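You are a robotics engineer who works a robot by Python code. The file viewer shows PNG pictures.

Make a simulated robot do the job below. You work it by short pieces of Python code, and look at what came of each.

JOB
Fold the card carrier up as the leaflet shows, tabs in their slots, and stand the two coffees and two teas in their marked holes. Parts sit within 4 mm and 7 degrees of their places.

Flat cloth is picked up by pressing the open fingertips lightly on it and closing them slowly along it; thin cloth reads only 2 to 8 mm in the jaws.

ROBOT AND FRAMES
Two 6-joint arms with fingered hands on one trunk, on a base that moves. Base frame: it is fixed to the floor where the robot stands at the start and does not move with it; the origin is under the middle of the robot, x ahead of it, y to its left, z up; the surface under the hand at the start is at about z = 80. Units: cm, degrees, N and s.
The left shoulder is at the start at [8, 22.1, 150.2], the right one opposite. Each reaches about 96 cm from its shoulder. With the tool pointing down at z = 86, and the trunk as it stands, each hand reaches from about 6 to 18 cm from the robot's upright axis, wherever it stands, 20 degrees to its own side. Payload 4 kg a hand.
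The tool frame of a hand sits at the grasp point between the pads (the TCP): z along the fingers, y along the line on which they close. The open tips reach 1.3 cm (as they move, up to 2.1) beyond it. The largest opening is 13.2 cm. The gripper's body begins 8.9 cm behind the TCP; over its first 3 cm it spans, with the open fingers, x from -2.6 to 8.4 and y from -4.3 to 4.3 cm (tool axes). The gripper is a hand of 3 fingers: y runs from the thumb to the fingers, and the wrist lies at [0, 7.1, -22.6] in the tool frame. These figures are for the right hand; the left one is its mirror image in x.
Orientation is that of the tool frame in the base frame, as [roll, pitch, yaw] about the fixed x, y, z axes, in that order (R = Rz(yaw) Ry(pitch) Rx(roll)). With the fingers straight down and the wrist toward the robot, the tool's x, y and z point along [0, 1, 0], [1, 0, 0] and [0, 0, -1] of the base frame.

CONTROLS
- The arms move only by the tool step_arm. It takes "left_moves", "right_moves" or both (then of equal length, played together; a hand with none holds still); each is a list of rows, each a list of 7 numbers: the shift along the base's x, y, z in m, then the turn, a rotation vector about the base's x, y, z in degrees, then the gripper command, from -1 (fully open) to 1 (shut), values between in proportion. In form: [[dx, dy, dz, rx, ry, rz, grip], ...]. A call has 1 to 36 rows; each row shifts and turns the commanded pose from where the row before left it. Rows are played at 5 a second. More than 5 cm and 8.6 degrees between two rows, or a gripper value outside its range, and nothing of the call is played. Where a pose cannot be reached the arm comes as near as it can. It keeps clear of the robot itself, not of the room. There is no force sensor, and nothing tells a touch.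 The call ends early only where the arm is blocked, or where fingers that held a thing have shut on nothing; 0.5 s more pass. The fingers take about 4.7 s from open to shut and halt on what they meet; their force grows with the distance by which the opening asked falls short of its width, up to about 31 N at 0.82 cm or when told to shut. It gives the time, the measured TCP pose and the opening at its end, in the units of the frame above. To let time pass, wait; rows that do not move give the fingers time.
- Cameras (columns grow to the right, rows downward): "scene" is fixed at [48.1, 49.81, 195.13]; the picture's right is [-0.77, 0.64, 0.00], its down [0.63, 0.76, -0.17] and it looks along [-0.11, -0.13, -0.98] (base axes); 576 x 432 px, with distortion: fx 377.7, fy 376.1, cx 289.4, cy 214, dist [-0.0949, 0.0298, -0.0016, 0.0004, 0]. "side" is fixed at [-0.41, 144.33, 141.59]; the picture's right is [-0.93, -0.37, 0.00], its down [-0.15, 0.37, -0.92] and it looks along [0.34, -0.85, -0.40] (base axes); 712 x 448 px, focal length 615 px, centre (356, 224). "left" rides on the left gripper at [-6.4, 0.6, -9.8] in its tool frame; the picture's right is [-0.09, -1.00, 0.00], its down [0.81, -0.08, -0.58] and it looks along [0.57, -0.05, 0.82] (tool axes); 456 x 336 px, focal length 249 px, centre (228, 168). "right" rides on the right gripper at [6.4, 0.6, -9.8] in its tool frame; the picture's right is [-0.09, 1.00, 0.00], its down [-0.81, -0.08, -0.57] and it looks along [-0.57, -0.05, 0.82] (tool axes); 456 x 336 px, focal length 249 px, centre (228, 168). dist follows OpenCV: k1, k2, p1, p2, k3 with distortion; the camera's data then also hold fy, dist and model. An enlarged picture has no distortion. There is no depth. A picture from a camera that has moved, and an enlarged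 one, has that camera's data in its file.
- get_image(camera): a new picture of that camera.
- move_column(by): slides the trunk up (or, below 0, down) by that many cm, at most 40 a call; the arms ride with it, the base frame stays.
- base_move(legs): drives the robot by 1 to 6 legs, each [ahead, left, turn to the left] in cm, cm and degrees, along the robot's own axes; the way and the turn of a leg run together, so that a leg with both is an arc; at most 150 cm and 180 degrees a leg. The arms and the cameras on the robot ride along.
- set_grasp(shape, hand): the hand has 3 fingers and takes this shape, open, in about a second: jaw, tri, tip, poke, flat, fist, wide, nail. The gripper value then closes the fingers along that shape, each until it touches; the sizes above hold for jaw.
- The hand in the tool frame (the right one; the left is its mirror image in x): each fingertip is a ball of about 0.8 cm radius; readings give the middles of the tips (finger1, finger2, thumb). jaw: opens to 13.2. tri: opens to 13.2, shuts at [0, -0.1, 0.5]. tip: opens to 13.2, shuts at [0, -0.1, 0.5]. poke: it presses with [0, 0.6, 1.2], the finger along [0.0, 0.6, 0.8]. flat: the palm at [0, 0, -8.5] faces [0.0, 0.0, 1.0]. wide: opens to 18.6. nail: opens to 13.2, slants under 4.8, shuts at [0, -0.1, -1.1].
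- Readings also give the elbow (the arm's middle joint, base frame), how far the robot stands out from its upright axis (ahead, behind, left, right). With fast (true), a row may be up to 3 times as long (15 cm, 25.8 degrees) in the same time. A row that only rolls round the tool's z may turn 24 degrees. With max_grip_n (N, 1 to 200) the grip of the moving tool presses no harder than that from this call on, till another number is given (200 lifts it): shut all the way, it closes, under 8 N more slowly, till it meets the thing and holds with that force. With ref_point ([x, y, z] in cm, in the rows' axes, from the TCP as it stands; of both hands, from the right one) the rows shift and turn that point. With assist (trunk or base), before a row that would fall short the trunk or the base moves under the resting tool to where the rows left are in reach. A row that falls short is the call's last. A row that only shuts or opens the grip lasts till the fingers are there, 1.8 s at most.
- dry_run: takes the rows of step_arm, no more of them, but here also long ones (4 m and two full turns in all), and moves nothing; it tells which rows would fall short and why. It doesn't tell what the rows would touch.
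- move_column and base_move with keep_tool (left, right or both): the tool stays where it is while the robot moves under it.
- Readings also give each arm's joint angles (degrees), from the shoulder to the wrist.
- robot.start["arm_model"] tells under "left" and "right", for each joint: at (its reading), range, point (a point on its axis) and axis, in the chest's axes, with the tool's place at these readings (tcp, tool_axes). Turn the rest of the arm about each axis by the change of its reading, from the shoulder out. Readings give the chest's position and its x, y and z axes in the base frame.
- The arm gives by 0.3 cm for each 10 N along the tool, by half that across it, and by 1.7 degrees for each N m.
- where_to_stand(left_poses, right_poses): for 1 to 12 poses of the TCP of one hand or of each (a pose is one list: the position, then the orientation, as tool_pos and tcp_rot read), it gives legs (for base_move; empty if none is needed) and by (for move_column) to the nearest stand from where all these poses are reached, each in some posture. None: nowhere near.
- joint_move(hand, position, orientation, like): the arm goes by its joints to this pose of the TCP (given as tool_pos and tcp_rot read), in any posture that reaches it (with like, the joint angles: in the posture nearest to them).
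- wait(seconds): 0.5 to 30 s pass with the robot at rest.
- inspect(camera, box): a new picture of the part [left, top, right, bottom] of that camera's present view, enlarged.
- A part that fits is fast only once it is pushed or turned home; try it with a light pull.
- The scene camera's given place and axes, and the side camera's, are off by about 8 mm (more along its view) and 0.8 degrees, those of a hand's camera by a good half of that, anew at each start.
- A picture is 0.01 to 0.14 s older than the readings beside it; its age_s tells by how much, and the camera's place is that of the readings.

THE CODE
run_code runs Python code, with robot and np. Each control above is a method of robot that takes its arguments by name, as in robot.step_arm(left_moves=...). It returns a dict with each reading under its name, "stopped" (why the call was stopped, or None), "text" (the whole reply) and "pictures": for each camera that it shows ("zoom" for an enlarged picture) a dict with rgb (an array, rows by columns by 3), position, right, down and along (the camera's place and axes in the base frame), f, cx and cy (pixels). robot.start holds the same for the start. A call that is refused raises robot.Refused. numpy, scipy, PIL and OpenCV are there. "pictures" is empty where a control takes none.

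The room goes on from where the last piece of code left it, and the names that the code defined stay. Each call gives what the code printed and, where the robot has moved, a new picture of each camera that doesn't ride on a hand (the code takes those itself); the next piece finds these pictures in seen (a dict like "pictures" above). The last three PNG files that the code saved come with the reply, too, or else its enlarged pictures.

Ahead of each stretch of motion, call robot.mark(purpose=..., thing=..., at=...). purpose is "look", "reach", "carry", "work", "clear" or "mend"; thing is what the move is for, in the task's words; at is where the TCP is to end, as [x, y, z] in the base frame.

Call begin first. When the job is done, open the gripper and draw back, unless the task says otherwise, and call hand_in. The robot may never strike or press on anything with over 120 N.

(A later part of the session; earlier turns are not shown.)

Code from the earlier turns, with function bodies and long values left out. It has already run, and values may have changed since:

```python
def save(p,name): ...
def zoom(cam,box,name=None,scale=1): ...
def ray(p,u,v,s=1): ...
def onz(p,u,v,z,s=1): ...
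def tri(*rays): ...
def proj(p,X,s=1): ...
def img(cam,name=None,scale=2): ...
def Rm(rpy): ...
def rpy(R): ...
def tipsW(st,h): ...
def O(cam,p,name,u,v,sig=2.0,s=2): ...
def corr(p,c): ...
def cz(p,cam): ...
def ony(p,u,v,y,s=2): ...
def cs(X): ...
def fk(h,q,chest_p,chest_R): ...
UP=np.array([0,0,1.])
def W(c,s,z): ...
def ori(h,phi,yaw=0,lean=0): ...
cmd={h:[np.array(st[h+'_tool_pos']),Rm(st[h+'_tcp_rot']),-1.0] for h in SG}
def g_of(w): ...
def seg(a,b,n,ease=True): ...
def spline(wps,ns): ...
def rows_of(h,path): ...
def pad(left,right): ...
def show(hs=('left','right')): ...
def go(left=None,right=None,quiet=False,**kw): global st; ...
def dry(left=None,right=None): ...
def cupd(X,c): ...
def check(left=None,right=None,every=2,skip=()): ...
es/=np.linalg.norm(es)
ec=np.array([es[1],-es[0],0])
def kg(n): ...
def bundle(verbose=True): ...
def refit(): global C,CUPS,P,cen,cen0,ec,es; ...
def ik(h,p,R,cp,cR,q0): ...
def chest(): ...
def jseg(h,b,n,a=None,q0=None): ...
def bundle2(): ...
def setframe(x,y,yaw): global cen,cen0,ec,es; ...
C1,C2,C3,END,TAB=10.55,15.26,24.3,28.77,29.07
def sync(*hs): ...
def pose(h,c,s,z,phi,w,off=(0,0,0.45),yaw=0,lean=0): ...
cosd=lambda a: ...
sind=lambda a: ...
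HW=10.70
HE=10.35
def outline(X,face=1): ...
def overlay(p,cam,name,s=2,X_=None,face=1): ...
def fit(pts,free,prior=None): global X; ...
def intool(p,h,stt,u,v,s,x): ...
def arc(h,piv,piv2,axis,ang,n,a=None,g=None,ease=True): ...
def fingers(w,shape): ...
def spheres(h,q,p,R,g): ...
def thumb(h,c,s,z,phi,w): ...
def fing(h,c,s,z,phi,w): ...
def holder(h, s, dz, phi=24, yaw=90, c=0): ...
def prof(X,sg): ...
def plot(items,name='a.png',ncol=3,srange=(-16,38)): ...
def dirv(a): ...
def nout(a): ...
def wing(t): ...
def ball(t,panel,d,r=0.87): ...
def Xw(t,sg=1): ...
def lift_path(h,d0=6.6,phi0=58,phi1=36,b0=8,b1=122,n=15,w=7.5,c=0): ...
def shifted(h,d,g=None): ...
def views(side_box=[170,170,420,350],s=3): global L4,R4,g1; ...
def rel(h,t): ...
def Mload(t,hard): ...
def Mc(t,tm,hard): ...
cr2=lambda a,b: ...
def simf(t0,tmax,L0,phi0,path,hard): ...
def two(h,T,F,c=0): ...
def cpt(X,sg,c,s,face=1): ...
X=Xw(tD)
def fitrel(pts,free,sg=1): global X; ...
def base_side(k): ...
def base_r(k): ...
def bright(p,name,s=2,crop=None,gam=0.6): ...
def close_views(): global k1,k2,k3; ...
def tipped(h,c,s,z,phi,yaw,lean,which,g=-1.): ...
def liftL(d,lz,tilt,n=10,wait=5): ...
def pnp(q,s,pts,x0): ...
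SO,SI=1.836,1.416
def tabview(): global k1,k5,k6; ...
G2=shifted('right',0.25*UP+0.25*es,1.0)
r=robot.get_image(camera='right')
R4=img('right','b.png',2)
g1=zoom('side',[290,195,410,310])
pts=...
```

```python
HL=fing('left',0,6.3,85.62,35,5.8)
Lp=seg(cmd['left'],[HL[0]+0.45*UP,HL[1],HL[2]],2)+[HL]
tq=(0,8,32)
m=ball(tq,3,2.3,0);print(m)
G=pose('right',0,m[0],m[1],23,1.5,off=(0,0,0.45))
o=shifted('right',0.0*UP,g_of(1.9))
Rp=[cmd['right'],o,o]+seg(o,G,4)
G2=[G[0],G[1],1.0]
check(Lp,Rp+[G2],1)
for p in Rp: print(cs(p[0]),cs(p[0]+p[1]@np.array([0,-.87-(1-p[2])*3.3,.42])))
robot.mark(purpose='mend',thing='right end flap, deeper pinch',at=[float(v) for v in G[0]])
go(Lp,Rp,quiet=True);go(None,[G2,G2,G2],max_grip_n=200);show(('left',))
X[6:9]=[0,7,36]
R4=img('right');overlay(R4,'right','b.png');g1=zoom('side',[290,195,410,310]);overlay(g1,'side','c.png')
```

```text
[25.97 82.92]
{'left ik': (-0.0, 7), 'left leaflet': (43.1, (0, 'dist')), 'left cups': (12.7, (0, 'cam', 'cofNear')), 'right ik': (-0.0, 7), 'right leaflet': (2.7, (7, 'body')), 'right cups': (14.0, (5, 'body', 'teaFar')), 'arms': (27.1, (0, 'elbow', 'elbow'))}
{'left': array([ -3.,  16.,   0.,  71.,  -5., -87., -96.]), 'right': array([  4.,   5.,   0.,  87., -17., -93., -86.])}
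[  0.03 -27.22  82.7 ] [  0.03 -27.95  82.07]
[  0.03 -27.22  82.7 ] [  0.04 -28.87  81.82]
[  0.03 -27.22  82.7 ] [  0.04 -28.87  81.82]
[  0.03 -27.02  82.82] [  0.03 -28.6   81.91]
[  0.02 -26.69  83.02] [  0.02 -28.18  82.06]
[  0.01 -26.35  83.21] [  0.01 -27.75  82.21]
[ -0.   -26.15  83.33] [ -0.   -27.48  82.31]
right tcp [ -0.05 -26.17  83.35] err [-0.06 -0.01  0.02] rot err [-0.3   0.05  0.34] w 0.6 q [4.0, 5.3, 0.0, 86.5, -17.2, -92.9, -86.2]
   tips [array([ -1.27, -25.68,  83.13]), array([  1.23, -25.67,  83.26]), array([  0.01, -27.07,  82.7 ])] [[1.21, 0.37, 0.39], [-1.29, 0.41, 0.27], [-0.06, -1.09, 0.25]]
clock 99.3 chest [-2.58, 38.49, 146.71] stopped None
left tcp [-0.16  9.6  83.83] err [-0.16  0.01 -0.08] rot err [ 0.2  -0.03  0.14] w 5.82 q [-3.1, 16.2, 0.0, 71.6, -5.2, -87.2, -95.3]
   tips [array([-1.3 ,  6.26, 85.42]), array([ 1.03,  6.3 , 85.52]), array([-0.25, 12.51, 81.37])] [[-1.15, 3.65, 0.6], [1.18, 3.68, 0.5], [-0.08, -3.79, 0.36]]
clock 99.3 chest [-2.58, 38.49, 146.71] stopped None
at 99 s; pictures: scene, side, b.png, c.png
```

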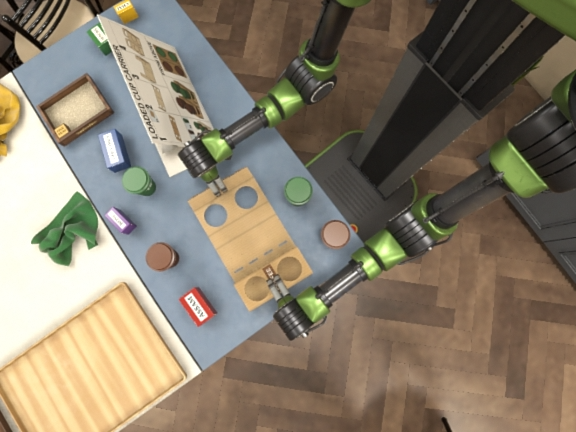

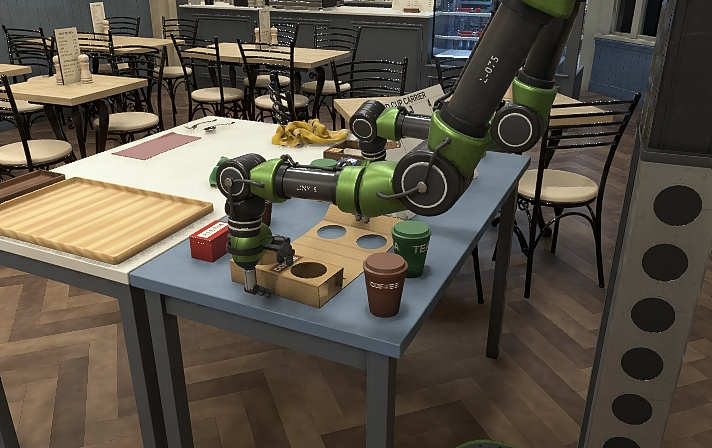

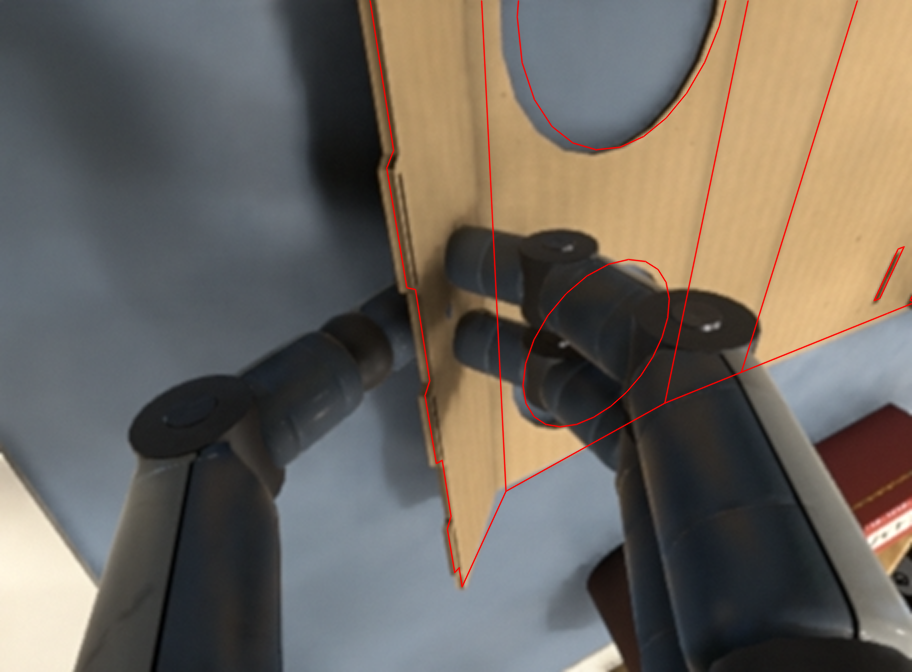

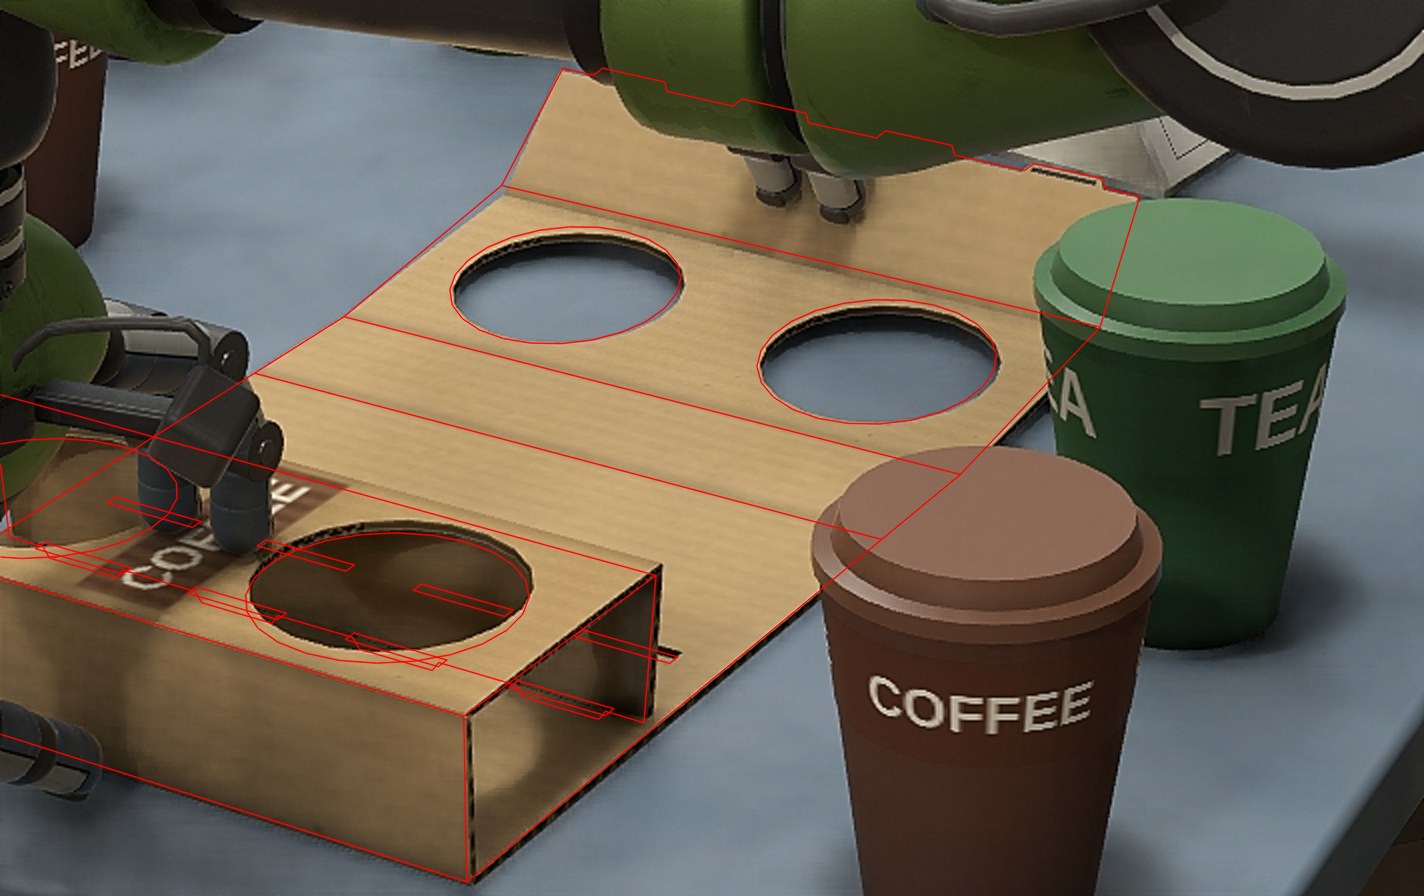

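```python
pts=[(R4,'right',2,(461,588),(-1,HE,END,1)),(R4,'right',2,(499,487),(-1,HW,C3,1)),(R4,'right',2,(397,153),(-1,-3.98,END,1)),(R4,'right',2,(419,290),(-1,-1.22,END,1)),
(g1,'side',2,(561,68),(-1,HE,END,1)),(g1,'side',2,(503,194),(-1,HW,C3,1)),(g1,'side',2,(473,879),(1,-HW,C1,0)),(g1,'side',2,(470,715),(1,-HW,C2,0)),(g1,'side',2,(660,569),(1,-HW,C3,0)),(g1,'side',2,(682,652),(-1,-9.29,SO,1))]
fitrel(pts,[0,1,2,7,8],-1);print(cs(np.r_[X[:2],0]))
setframe(*X[:3]);rel('right',X[6:9])
pv=cpt(X,-1,0,C3,0);pv2=W(0,-24.3,80.45)
A=arc('right',pv,pv2,-ec,55,12)
check(None,A,2);dry(None,A)
k5=zoom('left',[110,10,230,110]);bright(k5,'a.png')
```

```text
X [50.92 41.22 -8.7  89.08 91.7  88.66  0.    4.97 42.79] off [ 0.02 -0.05 -0.06 -0.02  0.05  0.04] res [0.11 0.07 0.03 0.04 0.07 0.08 0.05 0.06 0.04 0.02]
c2 [  0.04 -15.49  80.18] c3 [  0.06 -24.5   80.96] tab tip [  0.07 -27.71  84.5 ]
[ 0.   -0.23  0.  ]
f1 [25.44 83.13] [(14.89, -2.95), (10.4, -2.06), (2.4, -0.59)]
f2 [25.44 83.26] [(14.89, -3.08), (10.41, -2.18), (2.49, -0.67)]
th [26.84 82.7 ] [(16.29, -2.52), (11.76, -1.51), (3.02, 0.74)]
wing  [[10.55, 80.18], [15.26, 80.18], [24.27, 80.96], [27.47, 84.5]]
{'left ik': (-0.0, 11), 'left leaflet': (43.5, (0, 'dist')), 'left cups': (12.8, (0, 'cam', 'cofNear')), 'right ik': (-0.0, 11), 'right leaflet': (3.2, (0, 'body')), 'right cups': (7.8, (11, 'cam', 'teaNear')), 'arms': (9.8, (11, 'prox', 'wrist'))}
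{'left': array([ -3.,  16.,   0.,  71.,  -5., -87., -96.]), 'right': array([ -24.,   22.,    0.,   49.,  -60., -112.,  -60.])}
right 12 max step 0.3008531857214366 6.0315393518518565
every row is in reach
right fingertips at the last pose, as now bent (base frame): [[46.2, 18.5, 82.7], [48.6, 18.2, 82.8], [47.2, 17.1, 83.7]]
at 99 s; pictures: scene, side, a.png
```

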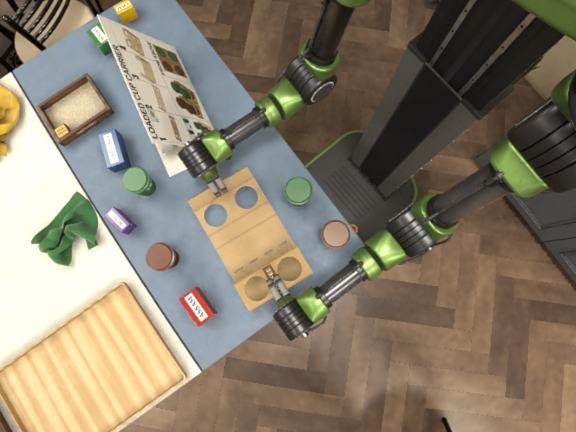

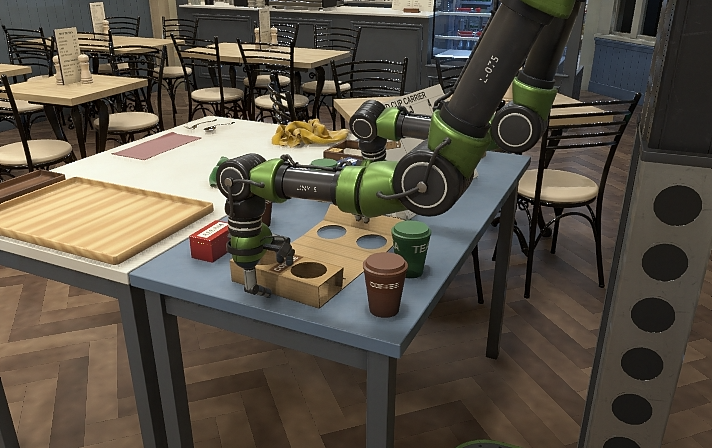

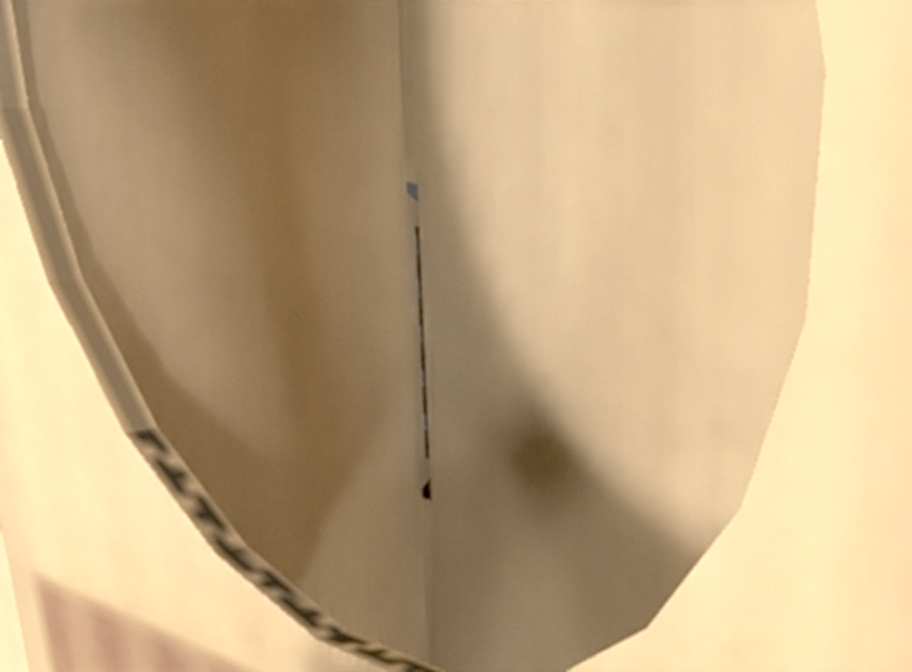

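```python
robot.mark(purpose='work',thing='right end flap, folded up',at=[float(v) for v in A[-1][0]])
go(None,A)
X[6:9]=[0,1.7,101]
views([170,170,420,350],2)
```

```text
right tcp [  0.02 -23.22  83.37] err [0.1  0.07 0.21] rot err [-0.36  0.27  0.38] w 0.6 q [-23.7, 22.5, 0.0, 48.3, -60.6, -112.1, -59.7]
   tips [array([ -1.19, -23.17,  82.96]), array([  1.2 , -23.13,  82.98]), array([  0.01, -24.31,  83.89])] [[1.21, 0.27, 0.32], [-1.18, 0.28, 0.28], [0.02, -1.2, 0.15]]
clock 102.4 chest [-2.39, 38.63, 146.69] stopped None
at 102 s; pictures: scene, side, a.png, b.png, c.png
```

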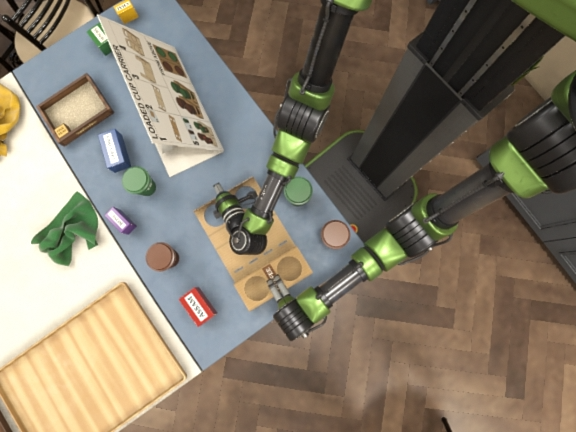

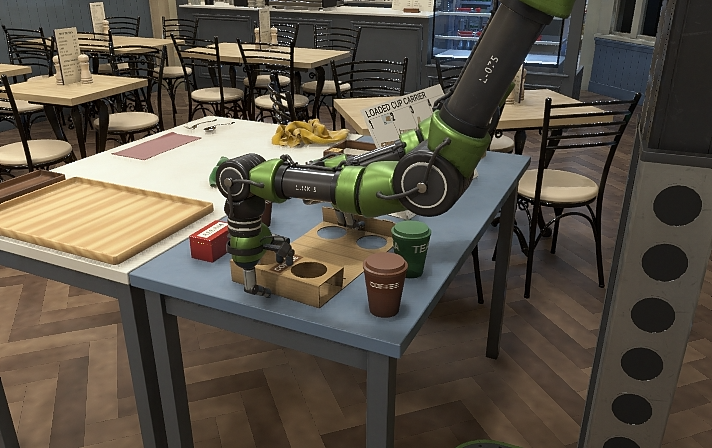

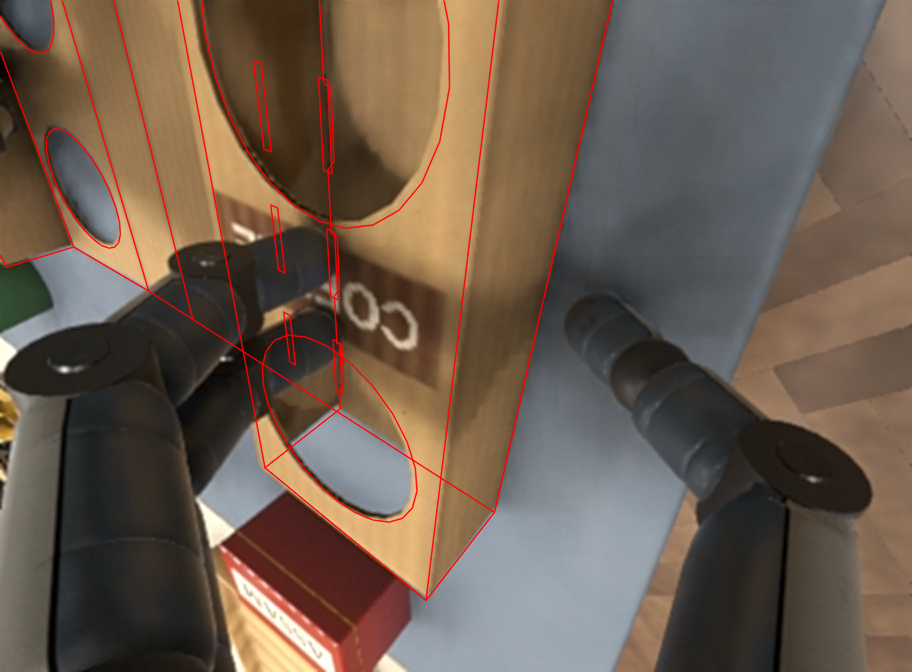

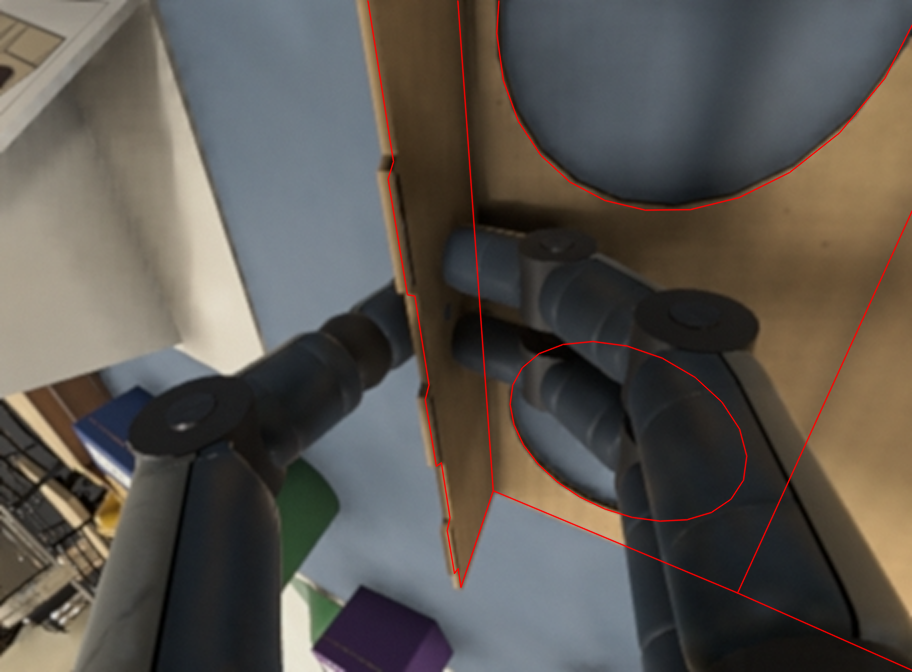

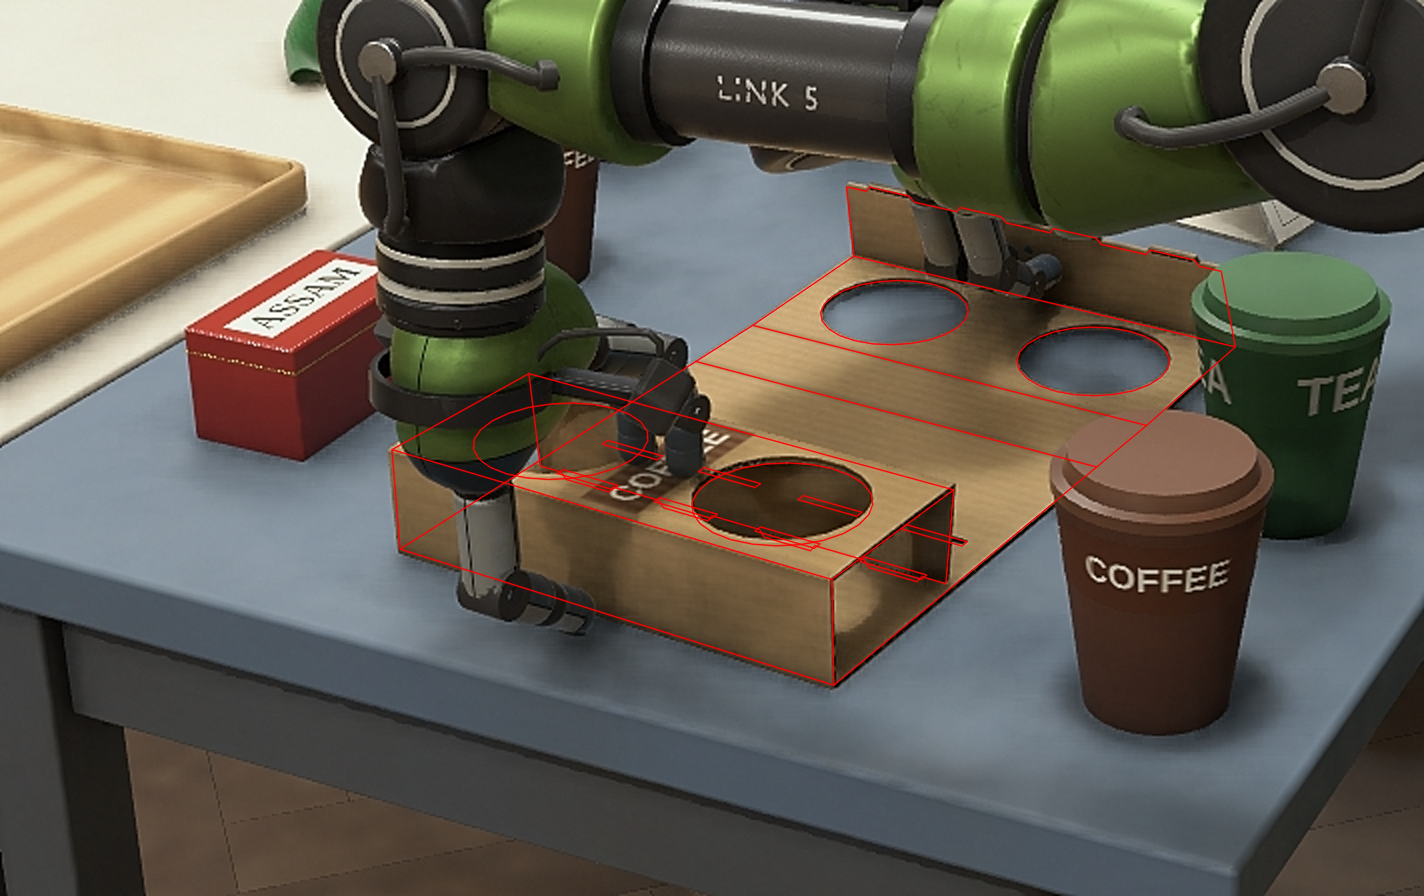

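```python
def flap_lift(n=12,b0=12,b1=84,phi0=2,phi1=36,L0=3.0,w0=1.6,w1=3.4):
    out=[];pp=[];ts=[]
    for i in range(1,n+1):
        t=i/n;u=0.5*t+0.5*(3*t*t-2*t**3);b=b0+(b1-b0)*u;phi=phi0+(phi1-phi0)*u
        t2=np.interp(b,[12,30,84],[4,8,18]);t3=np.interp(b,[12,30,84],[57,62,63]);th=(b-t2,t2,t3)
        L=L0-0.8*np.radians(sum(th)+phi-(b0+57+phi0));w=w0+(w1-w0)*min(1,1.3*t)
        p=ball(th,3,L);out.append(thumb('right',0,*p,phi,w));pp.append((*p,phi));ts.append((th,L,w))
    return out,pp,ts
P,pp,ts=flap_lift()
for hard in (0.4,0.8):
    print(simf((8,4,57),(8,4,102),3.0,2,pp,hard))
for p,(th,L,w) in zip(P,ts):
    F=cs(p[0]+p[1]@np.array([0,w/2+.8,.5]))[1:]*[-1,1];p3=wing(th)[2]
    print(np.round(th),round(L,2),'finger L,r',round((F-p3)@dirv(sum(th)),2),round((F-p3)@nout(sum(th)),2))
check(None,P,1)
```

```text
[[ 9.84  6.44 57.25  2.91  0.04  0.2  25.22 88.09]
 [13.4   8.02 58.33  2.79  0.05  0.17 24.4  89.27]
 [17.8   9.71 59.69  2.65  0.06  0.09 23.29 90.56]
 [23.01 11.28 60.46  2.5   0.07  0.06 21.96 91.87]
 [28.91 12.59 60.47  2.35  0.08  0.07 20.45 93.11]
 [34.91 14.11 60.36  2.2   0.08  0.07 18.76 94.2 ]
 [40.77 15.83 60.02  2.05  0.09  0.09 16.96 95.07]
 [46.35 17.65 59.47  1.91  0.09  0.12 15.13 95.69]
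 [51.52 19.37 58.82  1.77  0.09  0.15 13.39 96.08]
 [56.15 20.84 58.16  1.66  0.08  0.2  11.82 96.26]
 [60.05 22.   57.6   1.56  0.08  0.24 10.52 96.3 ]
 [62.99 22.82 57.18  1.49  0.08  0.27  9.54 96.26]]
[[   8.98    7.79   56.56    2.92    0.04   -0.35   25.23   88.09]
 [  12.02   10.19   57.1     2.8     0.04   -0.28   24.41   89.26]
 [  15.61   13.16   57.52    2.66    0.05   -0.22   23.32   90.56]
 [  20.06   15.97   57.17    2.52    0.05   -0.13   22.02   91.87]
 [  25.44   18.12   56.23    2.38    0.04    0.04   20.54   93.13]
 [  31.15   20.12   55.27    2.24    0.04    0.28   18.88   94.24]
 [  37.     21.91   54.34    2.1     0.03    0.63   17.1    95.14]
 [  42.76   23.45   53.48    1.96    0.02    1.2    15.29   95.79]
 [  48.23   24.73   52.73    1.83    0.02    2.23   13.55   96.21]
 [  53.16   25.75   52.11    1.72    0.01    4.49   11.98   96.42]
 [  57.31   26.51   51.62    1.62    0.     12.06   10.67   96.48]
 [  60.44   27.03   51.28    1.55   -0.   -410.17    9.69   96.45]]
[11.  5. 58.] 2.91 finger L,r 2.08 -2.5
[15.  6. 59.] 2.79 finger L,r 2.46 -2.78
[19.  7. 61.] 2.64 finger L,r 3.01 -2.97
[25.  9. 62.] 2.49 finger L,r 3.63 -3.02
[31. 10. 62.] 2.34 finger L,r 4.28 -2.91
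[37. 11. 62.] 2.19 finger L,r 4.94 -2.61
[43. 13. 62.] 2.03 finger L,r 5.55 -2.14
[49. 14. 63.] 1.88 finger L,r 6.07 -1.53
[54. 15. 63.] 1.74 finger L,r 6.47 -0.83
[59. 16. 63.] 1.62 finger L,r 6.6 -0.08
[63. 17. 63.] 1.51 finger L,r 6.57 0.57
[66. 18. 63.] 1.44 finger L,r 6.5 1.06
{'left ik': (-0.0, 11), 'left leaflet': (43.5, (0, 'dist')), 'left cups': (12.8, (0, 'cam', 'cofNear')), 'right ik': (-0.0, 11), 'right leaflet': (7.9, (0, 'prox')), 'right cups': (13.5, (0, 'cam', 'teaNear')), 'arms': (16.5, (11, 'prox', 'dist'))}
{'left': array([ -3.,  16.,   0.,  72.,  -5., -87., -95.]), 'right': array([  -9.,   10.,    0.,  102.,   -4., -113.,  -74.])}
at 102 s; pictures: none, as the robot has not moved
```

```python
c3=wing((8,4,57))[2]
A2=arc('right',W(0,-24.3,80.5),W(0,-c3[0],c3[1]),-ec,-34,7)
o=thumb('right',0,*ball((8.5,4,57),3,2.9),2.5,1.6)
print(cs(A2[-1][0]),cs(o[0]),cs(A2[-1][0]+A2[-1][1]@np.array([0,-1.2,.15])),ball((8,4,57),3,3.0))
P,pp,ts=flap_lift(n=14,b0=12.5,phi0=2.5,phi1=42,L0=2.9,w1=3.0)
check(None,A2+[o]+P,2);dry(None,A2+[o]+P)
robot.mark(purpose='work',thing='right wing, rolled up',at=[float(v) for v in P[-1][0]])
go(None,A2+[[(A2[-1][0]+o[0])/2,o[1],o[2]],o]+P,max_grip_n=3)
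X[6:9]=[63,23,57]
views([200,130,440,330],2)
```

```text
[ -0.06 -24.72  85.47] [  0.   -24.21  85.74] [ -0.07 -25.92  85.28] [25.94 85.2 ]
{'left ik': (-0.0, 21), 'left leaflet': (43.5, (0, 'dist')), 'left cups': (12.8, (0, 'cam', 'cofNear')), 'right ik': (-0.0, 21), 'right leaflet': (7.6, (6, 'prox')), 'right cups': (8.1, (0, 'cam', 'teaNear')), 'arms': (11.1, (0, 'prox', 'wrist'))}
{'left': array([ -3.,  16.,   0.,  72.,  -5., -87., -95.]), 'right': array([  -5.,    8.,    0.,  102.,    2., -110.,  -75.])}
right 22 max step 1.5855386592740126 6.403498542274048
every row is in reach
right fingertips at the last pose, as now bent (base frame): [[48.1, 30.7, 96.8], [50.5, 30.2, 96.9], [49.1, 29.2, 95.9]]
right tcp [ -0.08 -11.33  97.  ] err [-0.07  0.03  0.21] rot err [-0.52 -0.12 -0.1 ] w 2.95 q [-5.7, 8.3, 0.0, 102.3, 1.5, -109.9, -75.2]
   tips [array([-1.26, -9.21, 98.06]), array([ 1.08, -9.31, 98.16]), array([ -0.06, -12.92,  95.1 ])] [[1.18, 2.29, 0.6], [-1.16, 2.28, 0.47], [-0.01, -2.45, 0.37]]
clock 107.6 chest [-2.42, 38.58, 146.69] stopped None
at 108 s; pictures: scene, side, a.png, b.png, c.png
```

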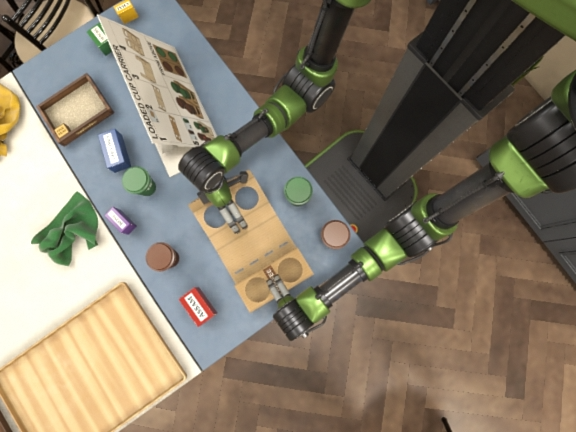

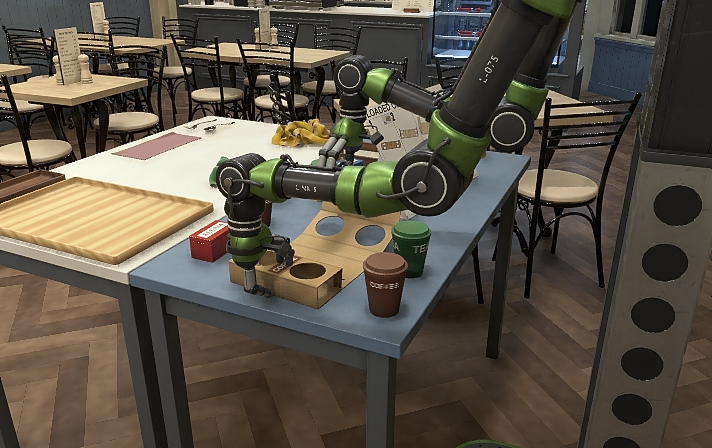

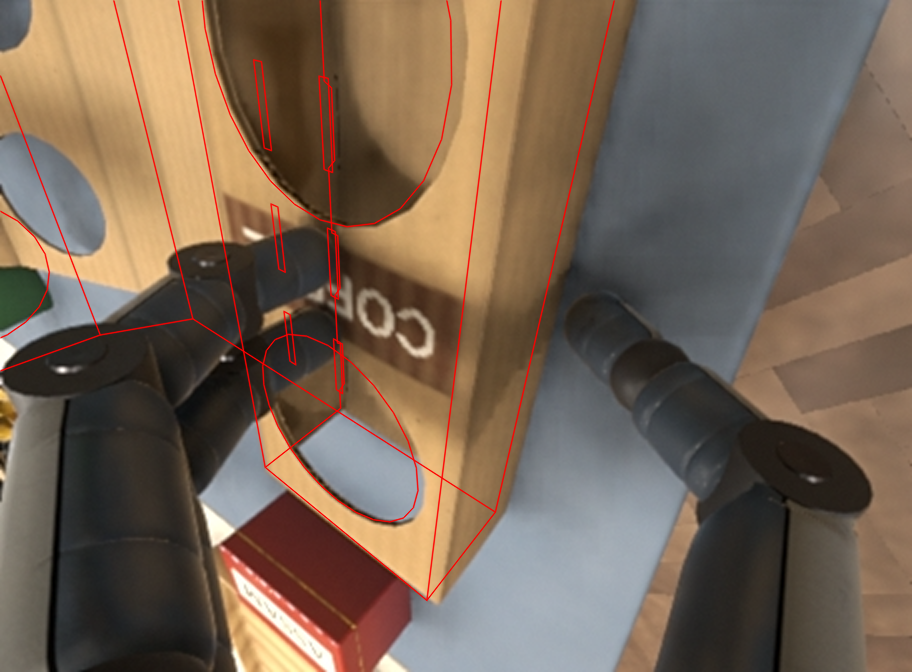

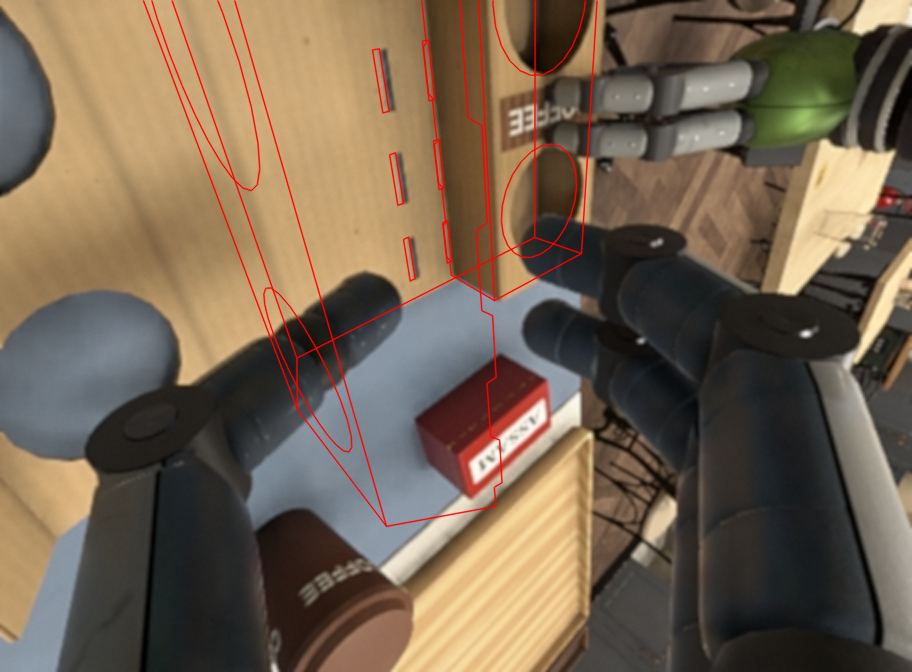

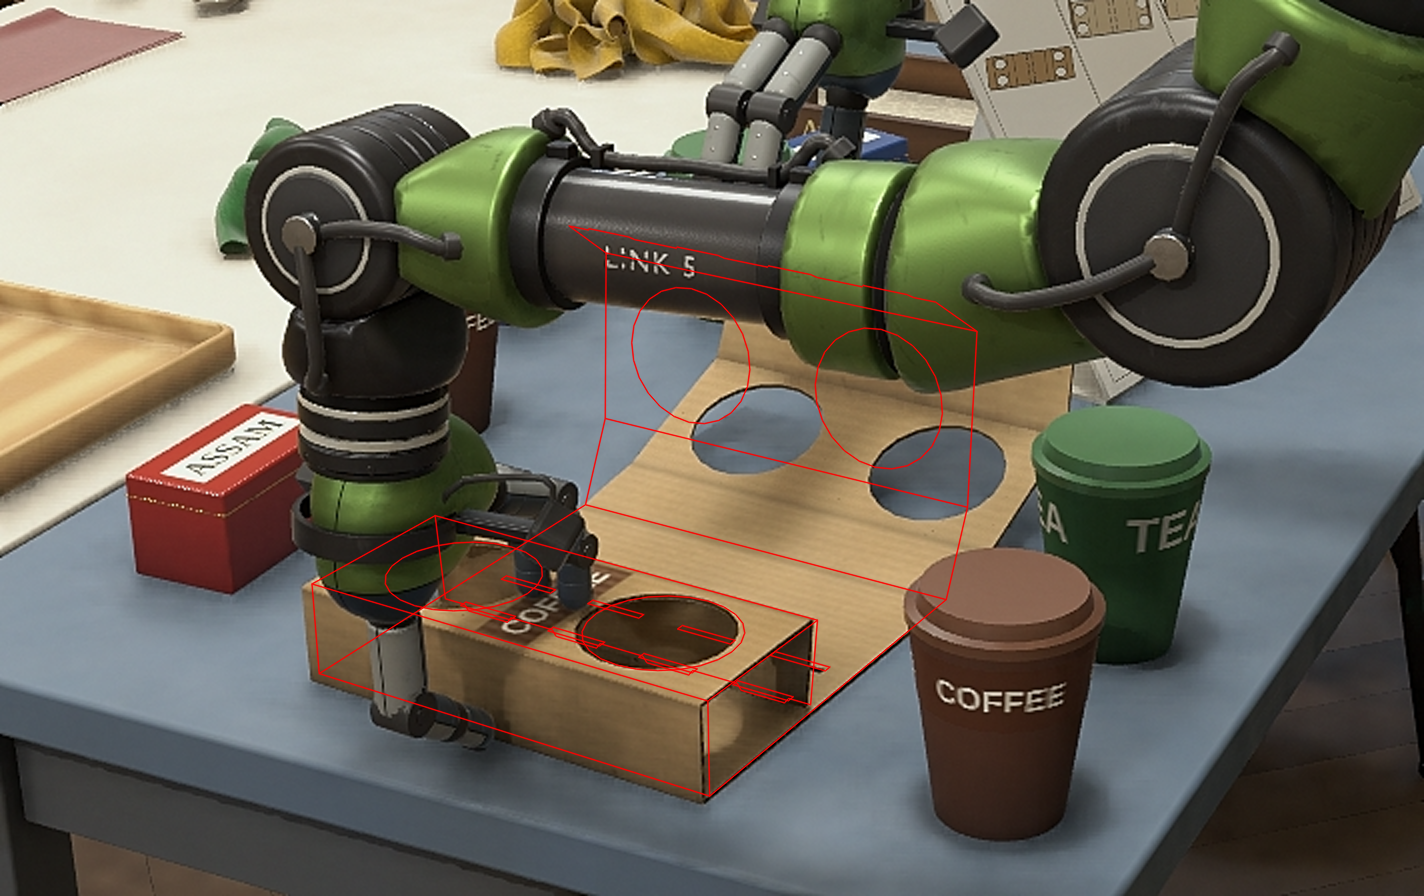

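```python
g1=zoom('side',[290,195,410,310]);bright(g1,'a.png');R4=img('right','b.png',2);h1=zoom('scene',[170,160,330,320]);bright(h1,'c.png');show(('left',))
```

```text
left tcp [-0.03  9.91 83.97] err [-0.04  0.07  0.06] rot err [ 0.2  -0.03  0.24] w 5.76 q [-3.1, 16.3, 0.0, 71.5, -5.1, -87.2, -95.3]
   tips [array([-1.2 ,  6.62, 85.75]), array([ 1.16,  6.61, 85.66]), array([-0.11, 12.82, 81.51])] [[-1.18, 3.72, 0.42], [1.18, 3.68, 0.5], [-0.08, -3.79, 0.36]]
clock 107.6 chest [-2.42, 38.58, 146.69] stopped None
at 108 s; pictures: a.png, b.png, c.png
```

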